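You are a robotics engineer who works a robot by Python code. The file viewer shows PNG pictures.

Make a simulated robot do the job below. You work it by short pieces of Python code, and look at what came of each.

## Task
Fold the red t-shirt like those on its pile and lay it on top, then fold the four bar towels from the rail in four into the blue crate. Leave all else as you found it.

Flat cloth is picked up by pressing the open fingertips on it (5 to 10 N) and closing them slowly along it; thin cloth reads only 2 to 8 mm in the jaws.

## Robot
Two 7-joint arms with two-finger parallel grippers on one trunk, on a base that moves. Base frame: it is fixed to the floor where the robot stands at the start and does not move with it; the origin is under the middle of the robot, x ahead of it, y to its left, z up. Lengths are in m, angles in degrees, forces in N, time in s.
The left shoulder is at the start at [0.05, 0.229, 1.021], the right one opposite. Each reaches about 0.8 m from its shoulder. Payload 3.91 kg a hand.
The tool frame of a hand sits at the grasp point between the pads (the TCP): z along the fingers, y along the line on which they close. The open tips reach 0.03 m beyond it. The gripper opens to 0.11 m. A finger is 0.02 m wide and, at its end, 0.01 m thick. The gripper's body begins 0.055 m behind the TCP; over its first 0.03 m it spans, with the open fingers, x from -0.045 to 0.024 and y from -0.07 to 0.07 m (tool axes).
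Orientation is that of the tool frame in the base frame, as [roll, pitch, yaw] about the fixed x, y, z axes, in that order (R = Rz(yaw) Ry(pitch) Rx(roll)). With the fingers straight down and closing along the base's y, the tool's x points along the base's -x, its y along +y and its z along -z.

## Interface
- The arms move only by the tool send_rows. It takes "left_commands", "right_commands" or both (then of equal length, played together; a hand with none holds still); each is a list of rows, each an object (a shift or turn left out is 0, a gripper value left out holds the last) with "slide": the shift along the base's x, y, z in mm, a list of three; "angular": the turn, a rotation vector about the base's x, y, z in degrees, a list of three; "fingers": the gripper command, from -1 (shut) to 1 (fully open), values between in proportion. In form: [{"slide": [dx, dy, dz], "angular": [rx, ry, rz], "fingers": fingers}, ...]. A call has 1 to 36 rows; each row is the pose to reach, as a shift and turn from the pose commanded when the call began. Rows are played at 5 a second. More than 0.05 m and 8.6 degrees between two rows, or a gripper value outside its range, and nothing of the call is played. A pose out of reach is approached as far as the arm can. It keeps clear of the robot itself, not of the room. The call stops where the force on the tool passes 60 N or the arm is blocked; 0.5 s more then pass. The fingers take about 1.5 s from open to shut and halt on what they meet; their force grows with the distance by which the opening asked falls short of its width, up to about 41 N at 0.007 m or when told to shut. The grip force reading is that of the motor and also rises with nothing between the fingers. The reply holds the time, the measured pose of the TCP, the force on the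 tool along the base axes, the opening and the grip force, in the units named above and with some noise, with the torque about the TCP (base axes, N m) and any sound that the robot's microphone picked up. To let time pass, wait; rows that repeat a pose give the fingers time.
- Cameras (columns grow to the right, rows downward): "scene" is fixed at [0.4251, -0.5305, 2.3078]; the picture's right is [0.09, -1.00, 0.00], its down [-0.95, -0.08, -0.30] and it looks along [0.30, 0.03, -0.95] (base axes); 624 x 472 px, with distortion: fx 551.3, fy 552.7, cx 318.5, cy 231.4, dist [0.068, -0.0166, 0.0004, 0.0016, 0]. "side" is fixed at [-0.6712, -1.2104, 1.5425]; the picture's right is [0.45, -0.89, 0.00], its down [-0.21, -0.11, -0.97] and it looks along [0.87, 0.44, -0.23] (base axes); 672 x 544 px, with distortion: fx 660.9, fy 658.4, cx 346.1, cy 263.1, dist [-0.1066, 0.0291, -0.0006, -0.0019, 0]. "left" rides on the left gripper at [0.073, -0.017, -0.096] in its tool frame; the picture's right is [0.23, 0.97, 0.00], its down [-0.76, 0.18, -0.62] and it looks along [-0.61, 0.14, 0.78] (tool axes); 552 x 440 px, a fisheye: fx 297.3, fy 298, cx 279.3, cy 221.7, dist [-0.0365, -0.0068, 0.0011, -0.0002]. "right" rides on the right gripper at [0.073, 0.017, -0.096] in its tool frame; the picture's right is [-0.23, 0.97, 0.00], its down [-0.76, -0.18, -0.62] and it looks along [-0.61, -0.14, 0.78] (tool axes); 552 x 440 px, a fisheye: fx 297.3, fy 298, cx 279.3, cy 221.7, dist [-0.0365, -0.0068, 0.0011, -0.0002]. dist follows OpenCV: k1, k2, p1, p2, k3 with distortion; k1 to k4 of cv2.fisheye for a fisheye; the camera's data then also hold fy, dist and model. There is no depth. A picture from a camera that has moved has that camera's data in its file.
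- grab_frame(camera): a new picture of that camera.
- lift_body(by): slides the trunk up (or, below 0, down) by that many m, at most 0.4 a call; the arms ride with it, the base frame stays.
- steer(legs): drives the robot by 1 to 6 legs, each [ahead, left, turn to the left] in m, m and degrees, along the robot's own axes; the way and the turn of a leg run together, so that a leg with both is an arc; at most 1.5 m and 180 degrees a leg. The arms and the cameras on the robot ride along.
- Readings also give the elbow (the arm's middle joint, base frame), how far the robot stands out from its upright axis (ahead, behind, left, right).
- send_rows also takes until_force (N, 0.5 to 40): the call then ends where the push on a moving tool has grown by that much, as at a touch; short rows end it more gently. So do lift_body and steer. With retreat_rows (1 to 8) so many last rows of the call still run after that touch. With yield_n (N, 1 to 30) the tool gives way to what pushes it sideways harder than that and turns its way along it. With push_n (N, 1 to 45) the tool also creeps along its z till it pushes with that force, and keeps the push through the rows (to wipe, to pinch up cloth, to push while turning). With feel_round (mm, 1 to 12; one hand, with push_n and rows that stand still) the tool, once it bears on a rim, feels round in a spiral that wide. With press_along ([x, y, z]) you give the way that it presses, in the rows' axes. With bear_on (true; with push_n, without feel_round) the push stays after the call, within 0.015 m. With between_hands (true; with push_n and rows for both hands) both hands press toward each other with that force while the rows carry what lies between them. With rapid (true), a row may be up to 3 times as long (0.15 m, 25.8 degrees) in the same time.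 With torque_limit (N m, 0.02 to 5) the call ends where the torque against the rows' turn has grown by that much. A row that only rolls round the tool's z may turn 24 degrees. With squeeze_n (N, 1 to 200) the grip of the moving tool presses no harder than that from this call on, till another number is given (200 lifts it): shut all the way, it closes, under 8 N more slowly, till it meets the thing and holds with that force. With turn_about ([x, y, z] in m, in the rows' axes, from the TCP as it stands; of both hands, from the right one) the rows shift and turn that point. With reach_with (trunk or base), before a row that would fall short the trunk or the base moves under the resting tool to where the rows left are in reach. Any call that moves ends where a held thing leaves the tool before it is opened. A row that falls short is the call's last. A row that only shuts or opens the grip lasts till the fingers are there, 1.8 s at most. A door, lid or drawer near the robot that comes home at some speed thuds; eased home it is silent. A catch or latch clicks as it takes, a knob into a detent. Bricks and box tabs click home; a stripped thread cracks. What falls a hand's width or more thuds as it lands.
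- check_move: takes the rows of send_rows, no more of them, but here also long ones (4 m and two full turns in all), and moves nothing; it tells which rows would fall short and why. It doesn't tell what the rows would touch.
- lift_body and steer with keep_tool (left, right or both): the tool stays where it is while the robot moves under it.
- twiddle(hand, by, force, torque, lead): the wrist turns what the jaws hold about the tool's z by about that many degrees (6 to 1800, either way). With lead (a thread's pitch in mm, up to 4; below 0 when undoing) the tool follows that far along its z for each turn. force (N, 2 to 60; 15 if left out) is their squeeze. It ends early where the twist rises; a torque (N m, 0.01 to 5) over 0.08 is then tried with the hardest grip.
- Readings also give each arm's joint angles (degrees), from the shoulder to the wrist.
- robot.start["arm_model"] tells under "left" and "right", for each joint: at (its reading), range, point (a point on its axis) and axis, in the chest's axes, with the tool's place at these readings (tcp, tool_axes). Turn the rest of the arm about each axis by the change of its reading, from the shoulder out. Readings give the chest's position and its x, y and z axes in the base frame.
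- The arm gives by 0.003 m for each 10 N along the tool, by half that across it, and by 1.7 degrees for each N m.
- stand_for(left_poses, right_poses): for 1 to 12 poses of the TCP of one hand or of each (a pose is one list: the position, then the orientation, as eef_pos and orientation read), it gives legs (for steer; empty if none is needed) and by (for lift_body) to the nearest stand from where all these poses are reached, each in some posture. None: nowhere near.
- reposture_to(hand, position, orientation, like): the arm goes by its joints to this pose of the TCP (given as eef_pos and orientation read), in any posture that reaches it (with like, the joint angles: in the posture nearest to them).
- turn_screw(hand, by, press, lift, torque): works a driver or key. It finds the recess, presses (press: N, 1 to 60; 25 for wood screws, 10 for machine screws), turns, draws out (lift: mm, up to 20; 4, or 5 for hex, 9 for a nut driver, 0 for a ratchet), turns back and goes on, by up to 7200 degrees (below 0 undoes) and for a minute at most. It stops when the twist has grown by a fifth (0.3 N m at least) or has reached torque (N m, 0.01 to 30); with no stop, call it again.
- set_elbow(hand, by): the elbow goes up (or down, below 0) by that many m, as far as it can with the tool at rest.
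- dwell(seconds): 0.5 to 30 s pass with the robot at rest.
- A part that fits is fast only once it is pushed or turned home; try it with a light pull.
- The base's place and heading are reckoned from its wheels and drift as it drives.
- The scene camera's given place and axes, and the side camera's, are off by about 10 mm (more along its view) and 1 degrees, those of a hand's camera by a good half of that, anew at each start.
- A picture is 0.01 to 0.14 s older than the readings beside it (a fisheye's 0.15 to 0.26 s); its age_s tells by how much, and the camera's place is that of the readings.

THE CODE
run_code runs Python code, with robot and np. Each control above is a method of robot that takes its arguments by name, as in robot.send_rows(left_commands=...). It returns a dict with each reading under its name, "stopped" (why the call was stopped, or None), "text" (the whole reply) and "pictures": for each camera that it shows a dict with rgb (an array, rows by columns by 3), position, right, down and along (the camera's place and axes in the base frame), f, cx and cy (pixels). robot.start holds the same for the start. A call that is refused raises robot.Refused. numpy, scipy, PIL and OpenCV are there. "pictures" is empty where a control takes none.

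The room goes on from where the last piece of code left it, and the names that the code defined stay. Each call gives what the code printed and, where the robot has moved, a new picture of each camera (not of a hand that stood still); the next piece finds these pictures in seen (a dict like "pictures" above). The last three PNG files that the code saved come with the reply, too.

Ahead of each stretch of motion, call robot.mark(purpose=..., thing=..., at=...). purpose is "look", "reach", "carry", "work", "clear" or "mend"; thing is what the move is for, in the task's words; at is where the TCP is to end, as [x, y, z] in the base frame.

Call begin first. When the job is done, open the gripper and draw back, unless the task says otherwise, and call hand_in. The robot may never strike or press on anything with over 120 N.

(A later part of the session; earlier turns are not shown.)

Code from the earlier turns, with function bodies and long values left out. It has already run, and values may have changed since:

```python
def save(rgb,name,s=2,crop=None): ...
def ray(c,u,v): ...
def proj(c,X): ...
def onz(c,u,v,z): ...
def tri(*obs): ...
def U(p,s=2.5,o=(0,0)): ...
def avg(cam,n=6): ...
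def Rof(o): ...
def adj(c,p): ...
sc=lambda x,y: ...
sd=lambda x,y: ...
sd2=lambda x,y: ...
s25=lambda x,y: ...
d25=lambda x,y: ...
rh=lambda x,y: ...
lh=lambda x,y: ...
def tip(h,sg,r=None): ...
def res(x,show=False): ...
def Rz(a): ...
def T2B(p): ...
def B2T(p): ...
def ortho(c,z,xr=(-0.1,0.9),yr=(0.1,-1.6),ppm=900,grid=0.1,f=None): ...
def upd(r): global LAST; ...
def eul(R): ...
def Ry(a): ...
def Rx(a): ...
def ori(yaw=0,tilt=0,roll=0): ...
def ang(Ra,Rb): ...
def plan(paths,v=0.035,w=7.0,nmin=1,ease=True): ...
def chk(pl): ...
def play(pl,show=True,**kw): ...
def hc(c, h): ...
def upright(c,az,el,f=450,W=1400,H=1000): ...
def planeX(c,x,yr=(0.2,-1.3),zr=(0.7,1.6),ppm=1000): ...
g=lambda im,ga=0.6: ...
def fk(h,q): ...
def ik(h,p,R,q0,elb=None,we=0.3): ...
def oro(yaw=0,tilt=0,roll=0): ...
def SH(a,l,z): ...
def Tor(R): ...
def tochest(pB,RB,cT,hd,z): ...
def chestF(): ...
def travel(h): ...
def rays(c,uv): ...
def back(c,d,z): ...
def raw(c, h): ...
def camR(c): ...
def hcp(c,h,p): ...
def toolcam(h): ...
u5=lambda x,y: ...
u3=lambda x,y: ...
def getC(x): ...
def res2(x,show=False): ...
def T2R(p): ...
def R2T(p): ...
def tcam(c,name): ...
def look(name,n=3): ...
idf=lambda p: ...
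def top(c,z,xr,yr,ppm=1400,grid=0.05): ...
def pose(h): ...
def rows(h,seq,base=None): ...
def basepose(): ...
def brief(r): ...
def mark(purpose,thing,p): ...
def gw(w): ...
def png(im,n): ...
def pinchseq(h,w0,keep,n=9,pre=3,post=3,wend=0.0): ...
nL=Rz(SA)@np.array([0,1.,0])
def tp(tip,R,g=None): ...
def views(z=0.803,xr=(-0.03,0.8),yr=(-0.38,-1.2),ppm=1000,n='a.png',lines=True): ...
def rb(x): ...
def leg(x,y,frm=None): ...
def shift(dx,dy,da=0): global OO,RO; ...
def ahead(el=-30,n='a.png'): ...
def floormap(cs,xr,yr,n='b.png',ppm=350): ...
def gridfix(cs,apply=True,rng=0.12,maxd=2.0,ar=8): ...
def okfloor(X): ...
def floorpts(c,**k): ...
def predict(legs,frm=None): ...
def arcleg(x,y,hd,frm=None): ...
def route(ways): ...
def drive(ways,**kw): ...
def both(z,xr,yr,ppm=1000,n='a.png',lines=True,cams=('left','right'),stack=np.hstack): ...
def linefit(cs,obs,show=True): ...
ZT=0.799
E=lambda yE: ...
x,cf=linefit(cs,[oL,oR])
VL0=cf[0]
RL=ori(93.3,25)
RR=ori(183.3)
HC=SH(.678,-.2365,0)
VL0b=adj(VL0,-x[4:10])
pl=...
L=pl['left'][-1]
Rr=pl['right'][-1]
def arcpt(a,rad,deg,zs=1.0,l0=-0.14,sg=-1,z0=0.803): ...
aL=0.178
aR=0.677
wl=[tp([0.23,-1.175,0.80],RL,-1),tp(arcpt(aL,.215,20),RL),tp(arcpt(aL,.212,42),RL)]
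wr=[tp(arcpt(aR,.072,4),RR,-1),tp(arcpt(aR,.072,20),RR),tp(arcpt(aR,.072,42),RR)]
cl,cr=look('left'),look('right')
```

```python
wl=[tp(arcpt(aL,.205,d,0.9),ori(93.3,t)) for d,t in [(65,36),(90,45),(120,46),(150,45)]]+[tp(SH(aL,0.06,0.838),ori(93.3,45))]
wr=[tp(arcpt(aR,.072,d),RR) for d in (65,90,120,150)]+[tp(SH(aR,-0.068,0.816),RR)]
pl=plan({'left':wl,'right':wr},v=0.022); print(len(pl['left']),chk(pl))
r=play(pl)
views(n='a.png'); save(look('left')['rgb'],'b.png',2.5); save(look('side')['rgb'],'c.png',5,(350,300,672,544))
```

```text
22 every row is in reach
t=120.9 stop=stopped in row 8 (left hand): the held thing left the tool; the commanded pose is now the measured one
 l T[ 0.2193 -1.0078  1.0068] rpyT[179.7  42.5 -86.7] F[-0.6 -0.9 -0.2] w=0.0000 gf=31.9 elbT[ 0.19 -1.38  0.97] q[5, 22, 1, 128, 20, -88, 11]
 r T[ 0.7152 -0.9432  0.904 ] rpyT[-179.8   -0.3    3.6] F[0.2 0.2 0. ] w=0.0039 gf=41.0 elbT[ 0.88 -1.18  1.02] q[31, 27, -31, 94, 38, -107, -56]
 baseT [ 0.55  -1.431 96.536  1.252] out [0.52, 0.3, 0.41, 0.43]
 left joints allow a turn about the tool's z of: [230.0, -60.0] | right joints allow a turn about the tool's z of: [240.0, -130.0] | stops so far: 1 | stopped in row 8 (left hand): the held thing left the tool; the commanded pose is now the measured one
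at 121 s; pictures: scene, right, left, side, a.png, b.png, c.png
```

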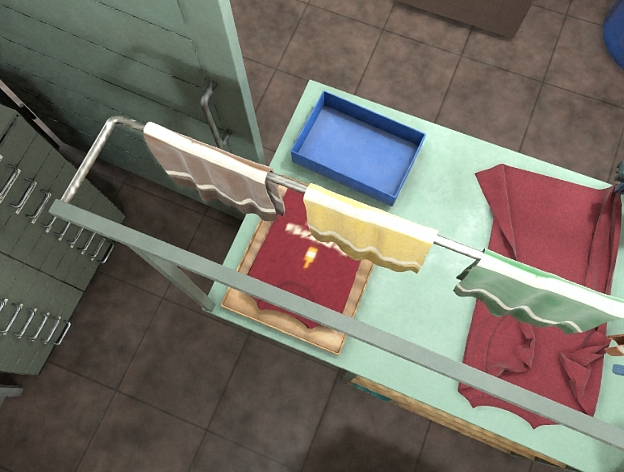

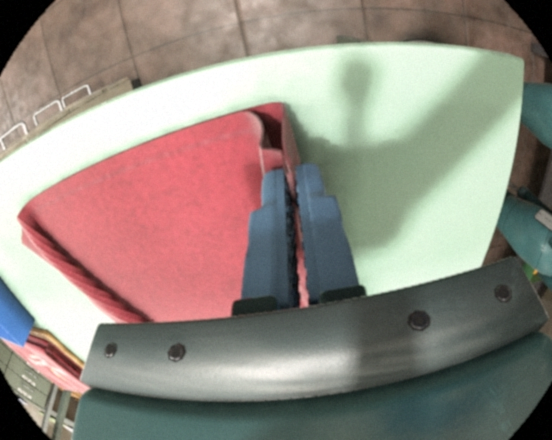

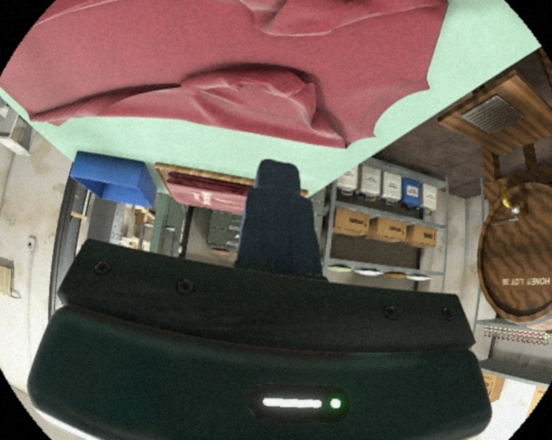

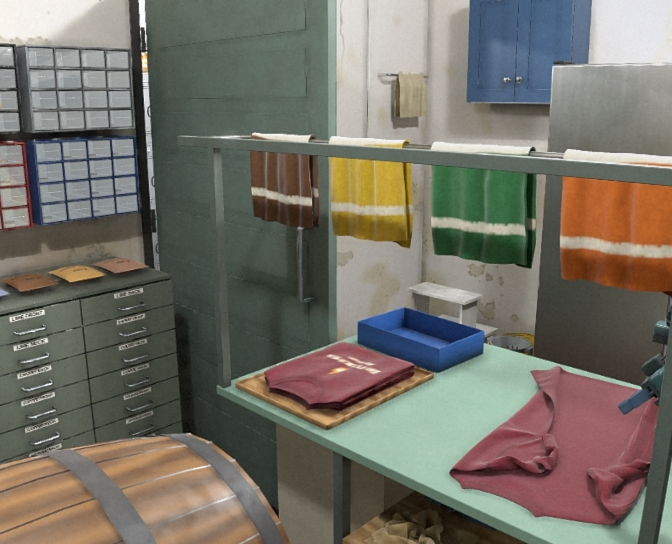

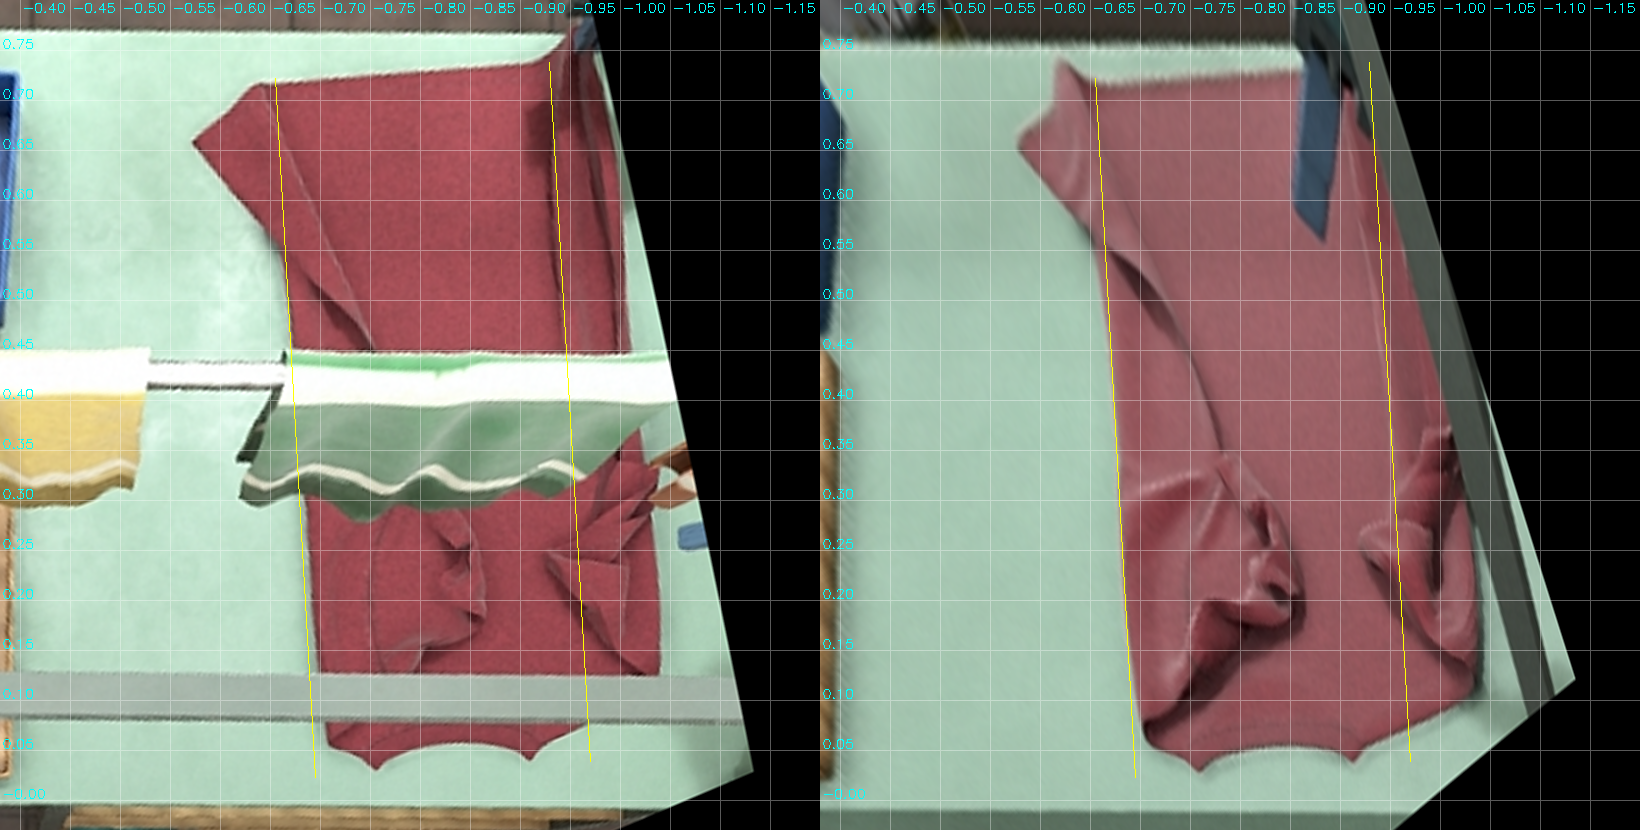

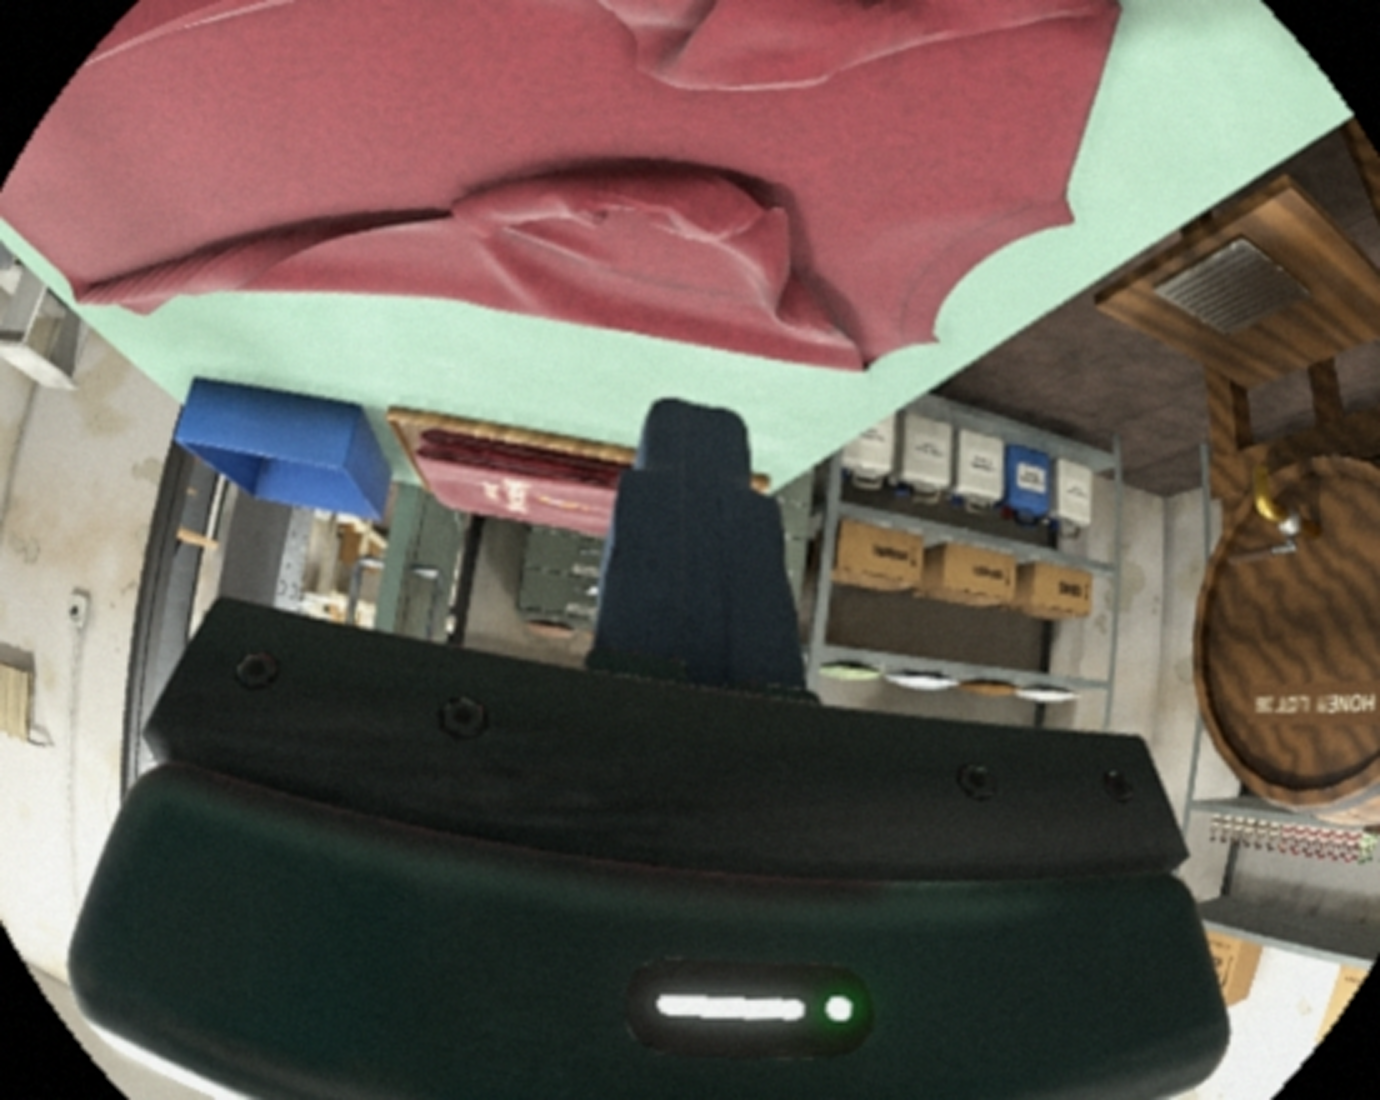

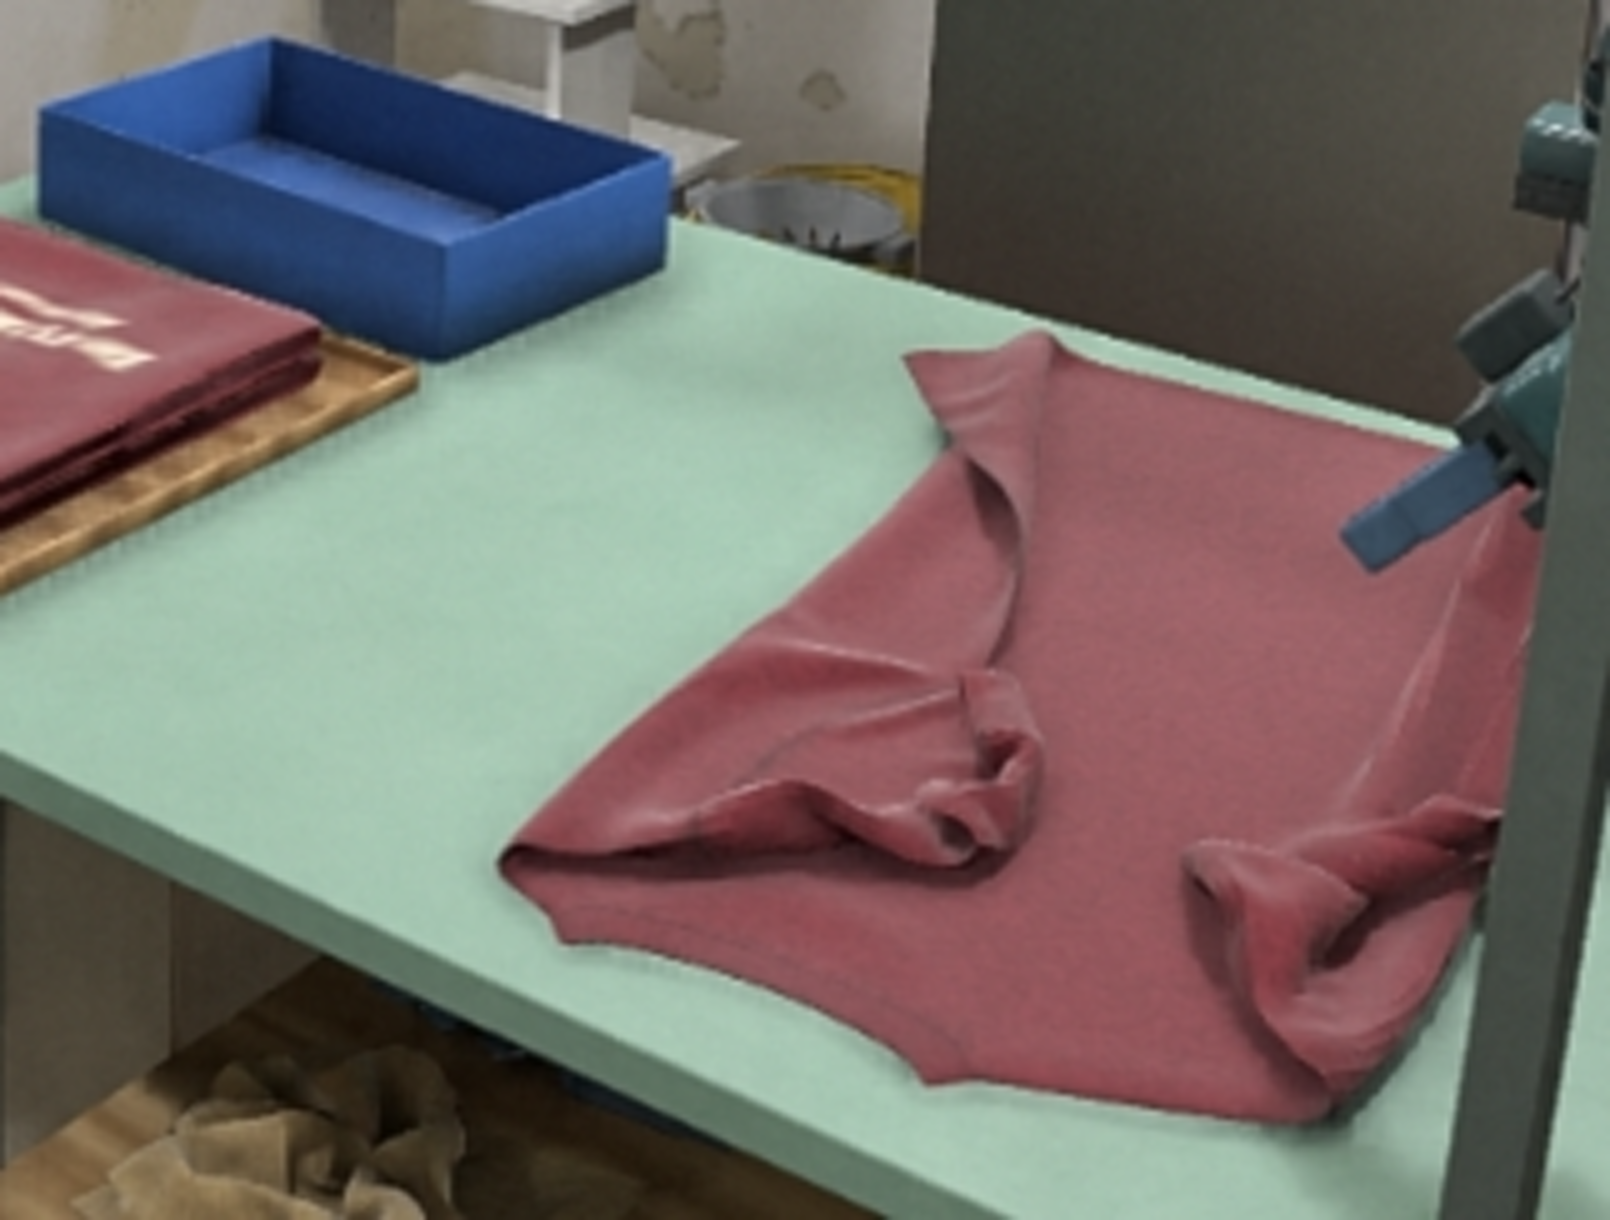

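```python
mark('mend','red t-shirt, right sleeve',[0.22,-1.0,0.85])
r=play(plan({'left':[tp([0.215,-1.02,0.89],ori(93.3,12),gw(0.08))]},v=0.025,w=6))
cl=look('left',4); S3=look('scene',6); D3=look('side',6)
save(g(cl['rgb'],0.8),'a.png',3); save(S3['rgb'],'b.png',12,(535,310,624,420)); save(D3['rgb'],'c.png',12,(570,440,672,535))
```

```text
t=123.0 stop=None
 l T[ 0.2152 -1.0255  0.9189] rpyT[179.9  11.9 -86.7] F[ 0.1 -0.4  0. ] w=0.0801 gf=0.0 elbT[ 0.19 -1.34  0.98] q[13, 23, -6, 109, 25, -107, 10]
 r T[ 0.7152 -0.9432  0.904 ] rpyT[-179.8   -0.3    3.6] F[0.4 0.3 0. ] w=0.0039 gf=41.1 elbT[ 0.88 -1.18  1.02] q[31, 27, -31, 94, 38, -107, -56]
 baseT [ 0.55  -1.431 96.536  1.252] out [0.52, 0.3, 0.41, 0.43]
 left joints allow a turn about the tool's z of: [210.0, -110.0] | stops so far: 1
at 123 s; pictures: scene, left, side, a.png, b.png, c.png
```

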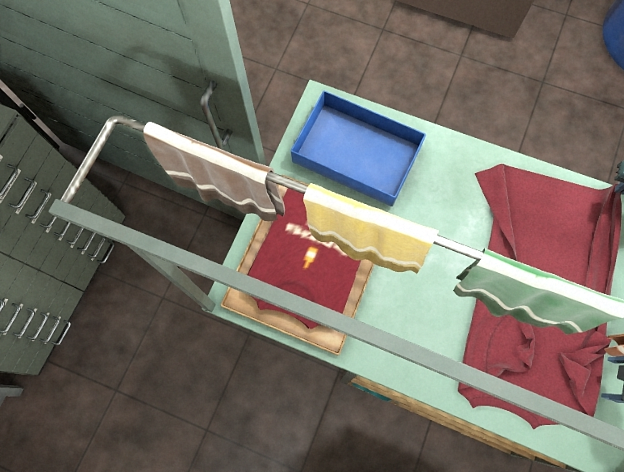

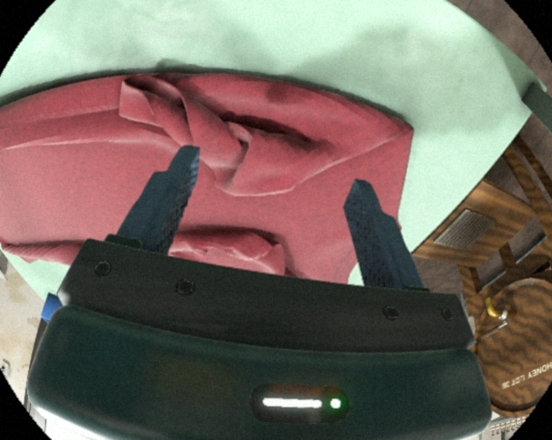

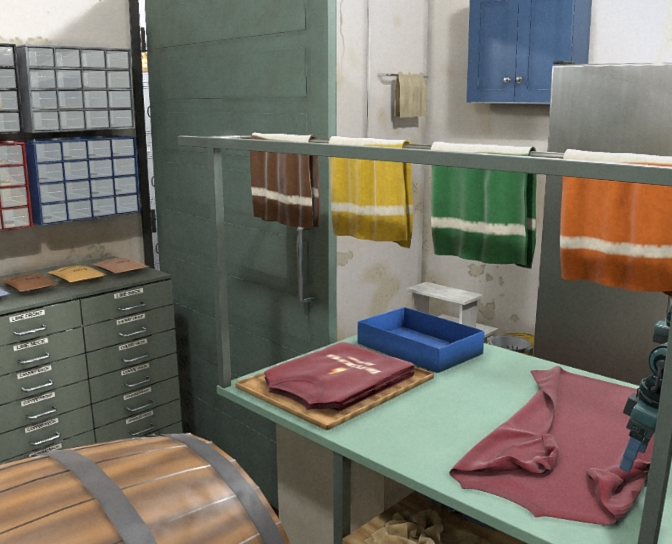

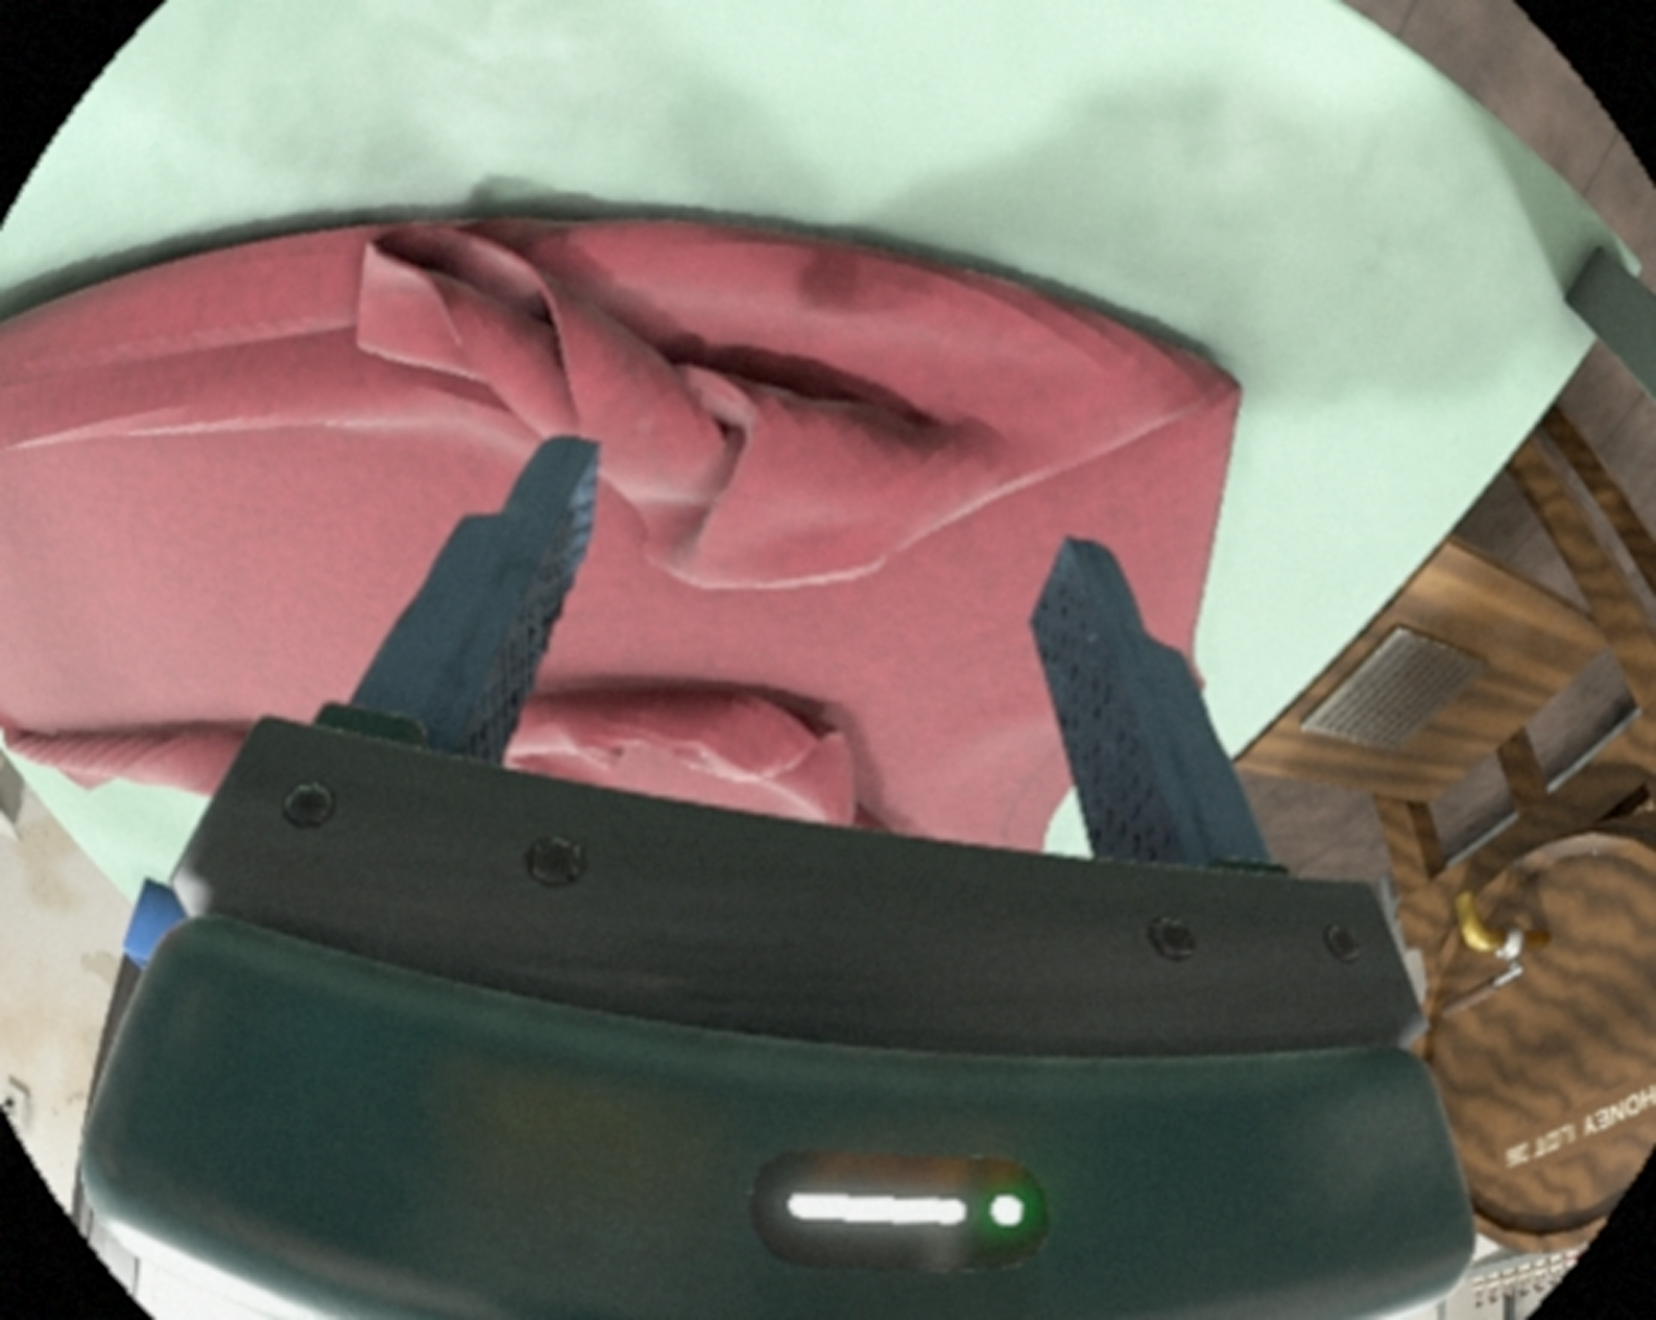

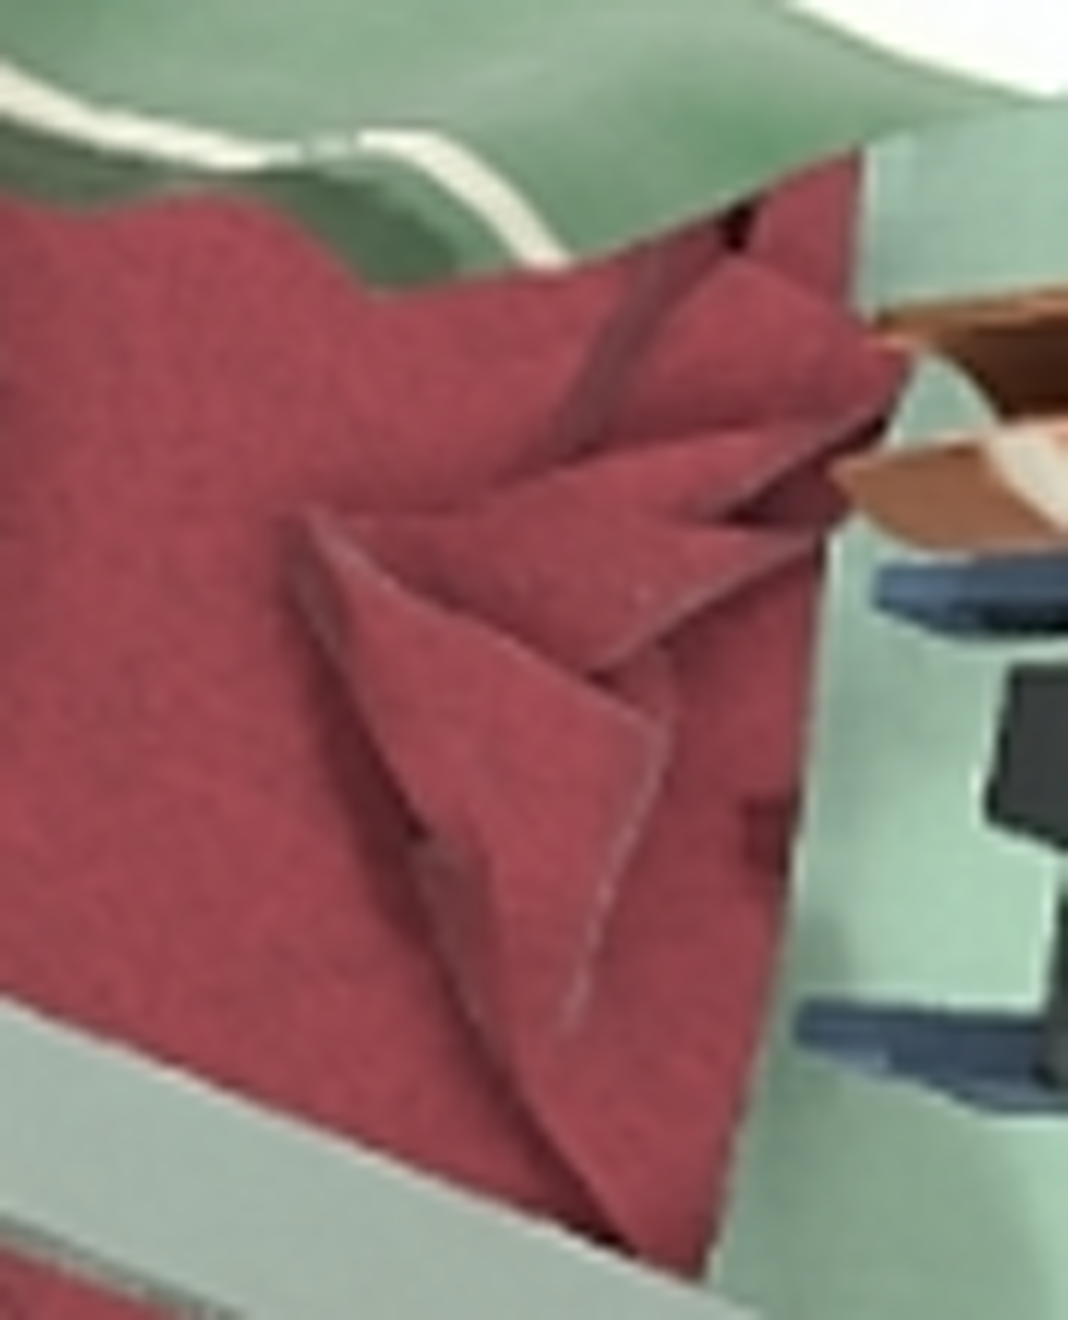

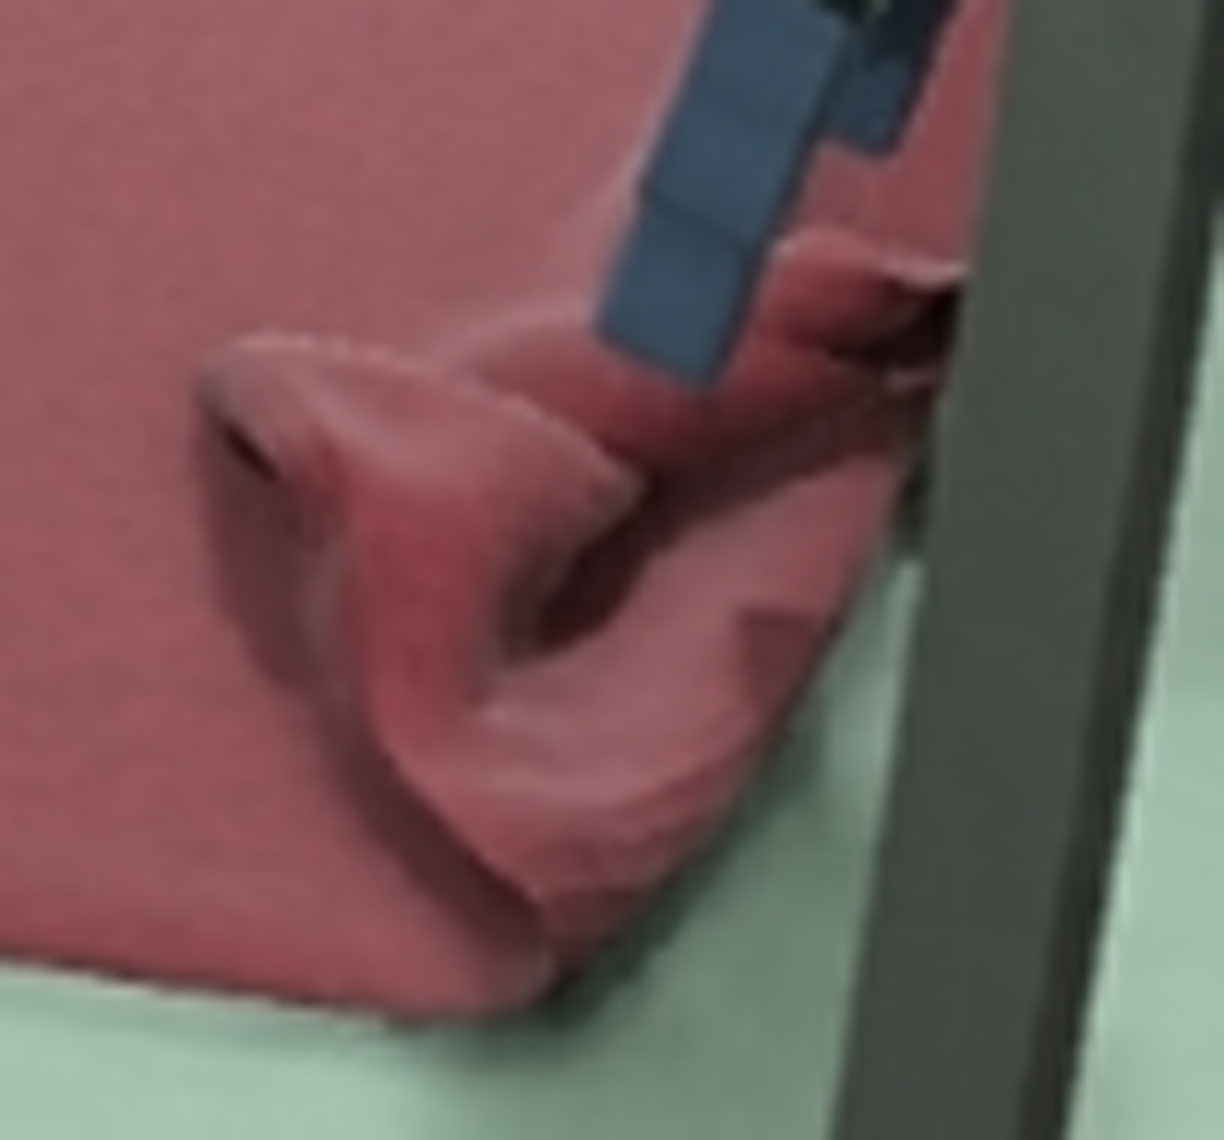

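```python
s12=lambda x,y:U((x,y),12,(535,310)); d12=lambda x,y:U((x,y),12,(570,440))
for n,a,b,c_ in [('tipcorner',(668,725),(640,485),(755,400)),('apex',(305,520),(200,375),(690,585)),('kink',(415,845),None,(882,562)),('shoulder',None,(555,975),(1238,387)),('cuffin',(912,365),None,(372,243))]:
    ob=[(cl,*u3(*c_))]+([(S3,*s12(*a))] if a else [])+([(D3,*d12(*b))] if b else [])
    X,e=tri(*ob); print(n,X,np.round(e,4))
print(tri((S3,*s12(810,1025)),(D3,*d12(655,360)))[0], pose('left')[0]+pose('left')[1]@[0,0.045,0.03])
png(np.hstack([top(dict(c,rgb=g(c['rgb'],0.8)),0.822,(0.08,0.4),(-0.88,-1.1),3000,0.02) for c in (cl,S3)]),'a.png')
```

```text
tipcorner [ 0.2306 -1.0003  0.8246] [0.0012 0.0015 0.0022]
apex [ 0.239  -0.9227  0.814 ] [0.0051 0.006  0.0031]
kink [ 0.1852 -0.9566  0.8237] [0.0004 0.0004]
shoulder [ 0.1128 -1.0372  0.8098] [0.0007 0.0007]
cuffin [ 0.3234 -1.0268  0.8326] [0.0021 0.0021]
[ 0.1713 -1.0175  0.8808] [ 0.1699 -1.022   0.8896]
at 123 s; pictures: a.png
```

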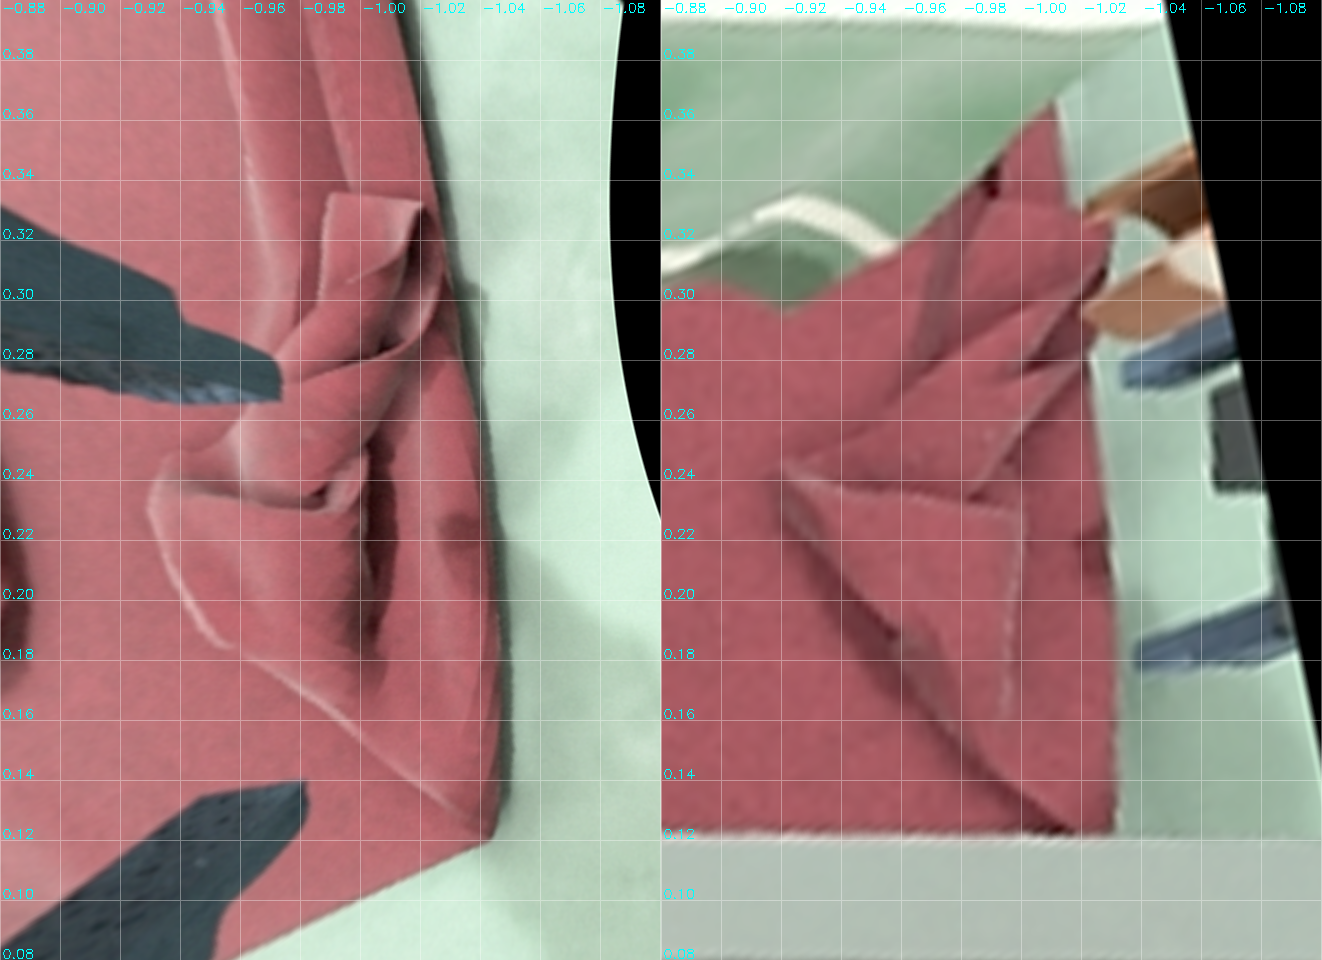

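```python
RL=ori(93.3,8); Gt=np.array([0.224,-0.948,0.0])
r=play(plan({'left':[tp(Gt+[0,-0.01,0.86],RL,gw(0.095)),tp(Gt+[0,0,0.818],RL)]},v=0.022),show=False)
r=play({'left':[tp(Gt+[0,0,0.818-0.003*i],RL) for i in range(1,8)]},until_force=2)
cl=look('left',3); save(g(cl['rgb'],0.8),'a.png',3)
```

```text
t=126.2 stop=stopped in row 6 (left hand): the force on the tool changed by as much as was asked; the commanded pose now lies on the row's line, as far along as the tool got
 l T[ 0.2241 -0.9523  0.8378] rpyT[-179.7    7.8  -87. ] F[-0.1 -0.1  1.2] w=0.0951 gf=0.1 elbT[ 0.22 -1.28  0.99] q[25, 17, -14, 80, 21, -93, 6]
 r T[ 0.7152 -0.9435  0.904 ] rpyT[-179.8   -0.3    3.6] F[ 0.4  0.1 -0.1] w=0.0039 gf=40.8 elbT[ 0.88 -1.18  1.02] q[31, 27, -31, 94, 38, -107, -56]
 baseT [ 0.55  -1.432 96.53   1.252] out [0.55, 0.3, 0.38, 0.43]
 left joints allow a turn about the tool's z of: [200.0, -200.0] | stops so far: 1 | stopped in row 6 (left hand): the force on the tool changed by as much as was asked; the commanded pose now lies on the row's line, as far along as the tool got
at 126 s; pictures: scene, left, side, a.png
```

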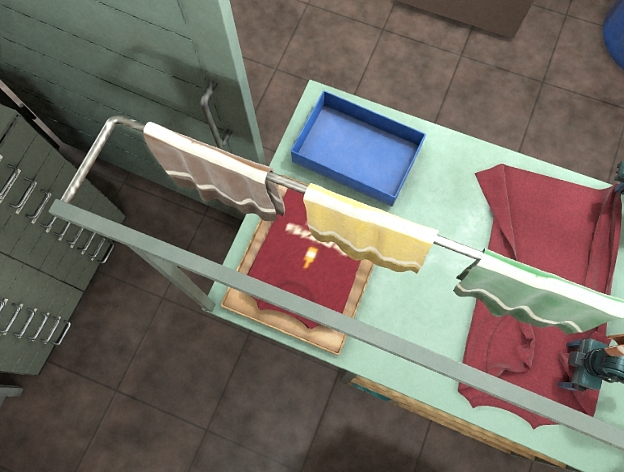

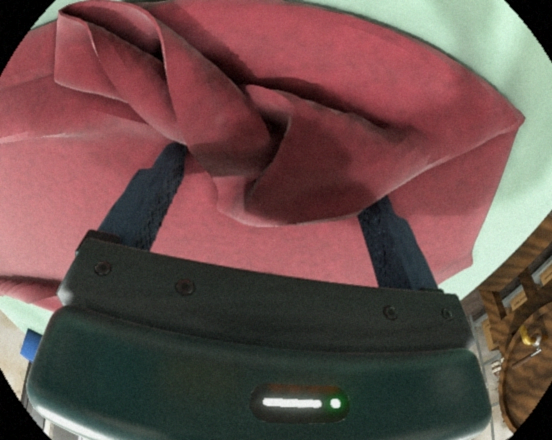

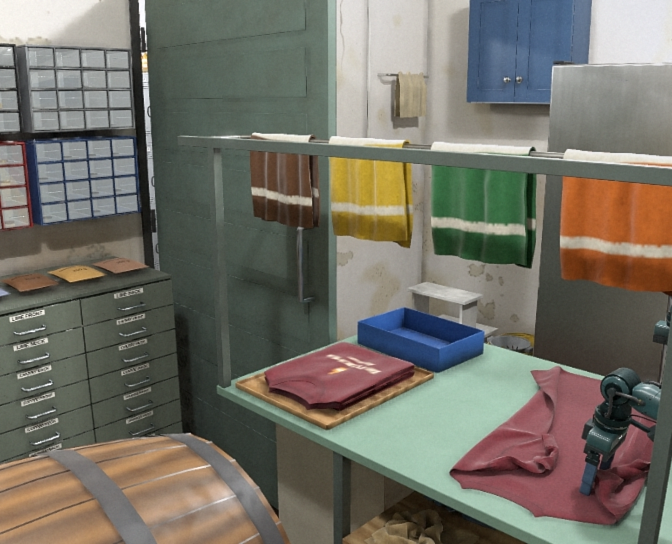

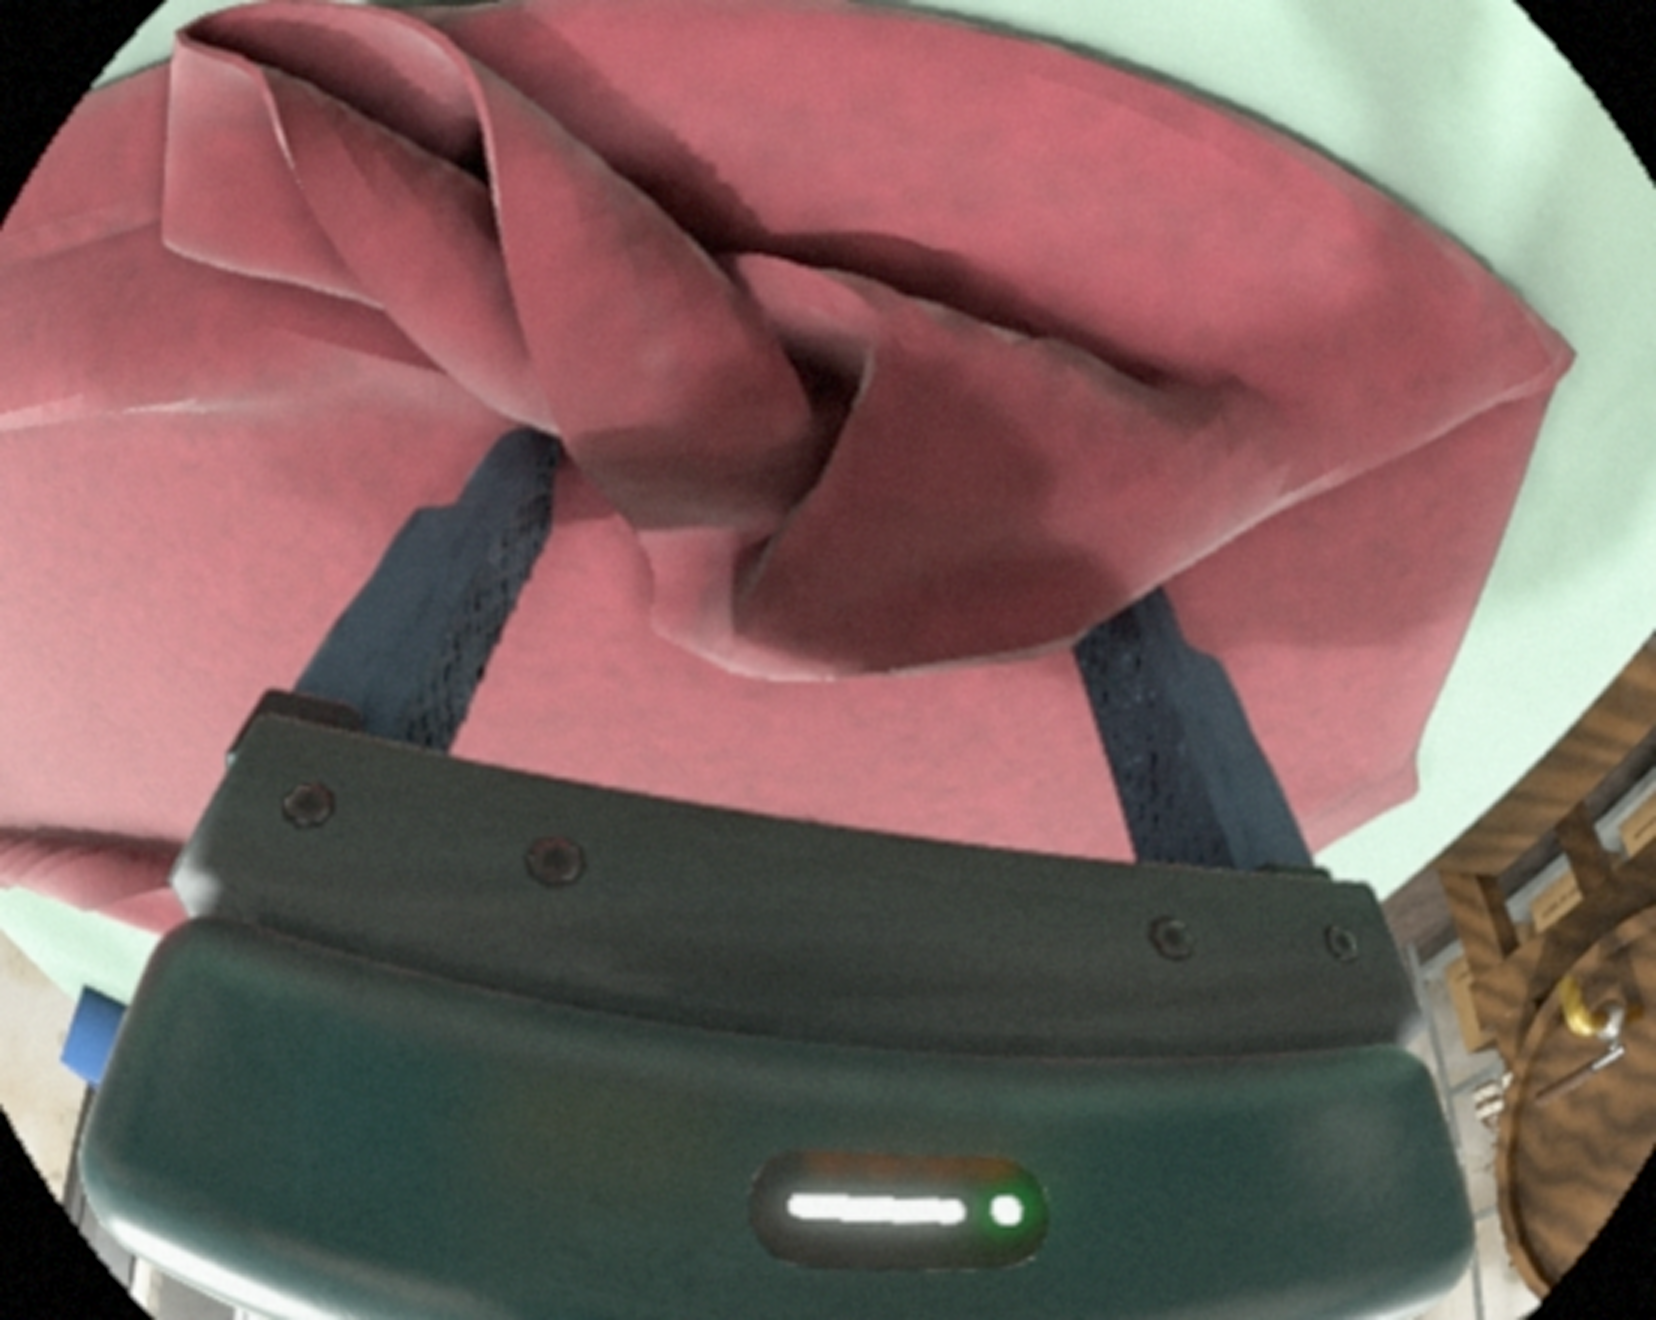

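```python
p,R=pose('left'); p1=p+[0,0,0.0035]
seq=[(p1,R,None)]+[(p1+[0.001*i,-0.0004*i,0],R,gw(0.095*(1-i/8))) for i in range(1,9)]
seq+=[seq[-1]]*3
r=play({'left':seq})
cl=look('left',3); save(g(cl['rgb'],0.8),'a.png',2.5)
```

```text
t=128.8 stop=None
 l T[ 0.2324 -0.9558  0.8409] rpyT[-179.9    8.1  -87. ] F[-0.1 -0.4  0.3] w=0.0036 gf=41.4 elbT[ 0.22 -1.28  0.99] q[24, 17, -14, 82, 20, -94, 7]
 r T[ 0.7151 -0.9432  0.904 ] rpyT[-179.8   -0.3    3.6] F[0.4 0.1 0. ] w=0.0039 gf=41.4 elbT[ 0.88 -1.18  1.02] q[31, 27, -31, 94, 38, -107, -56]
 baseT [ 0.55  -1.431 96.536  1.252] out [0.54, 0.3, 0.38, 0.43]
 left joints allow a turn about the tool's z of: [200.0, -200.0] | stops so far: 1
at 129 s; pictures: scene, left, side, a.png
```

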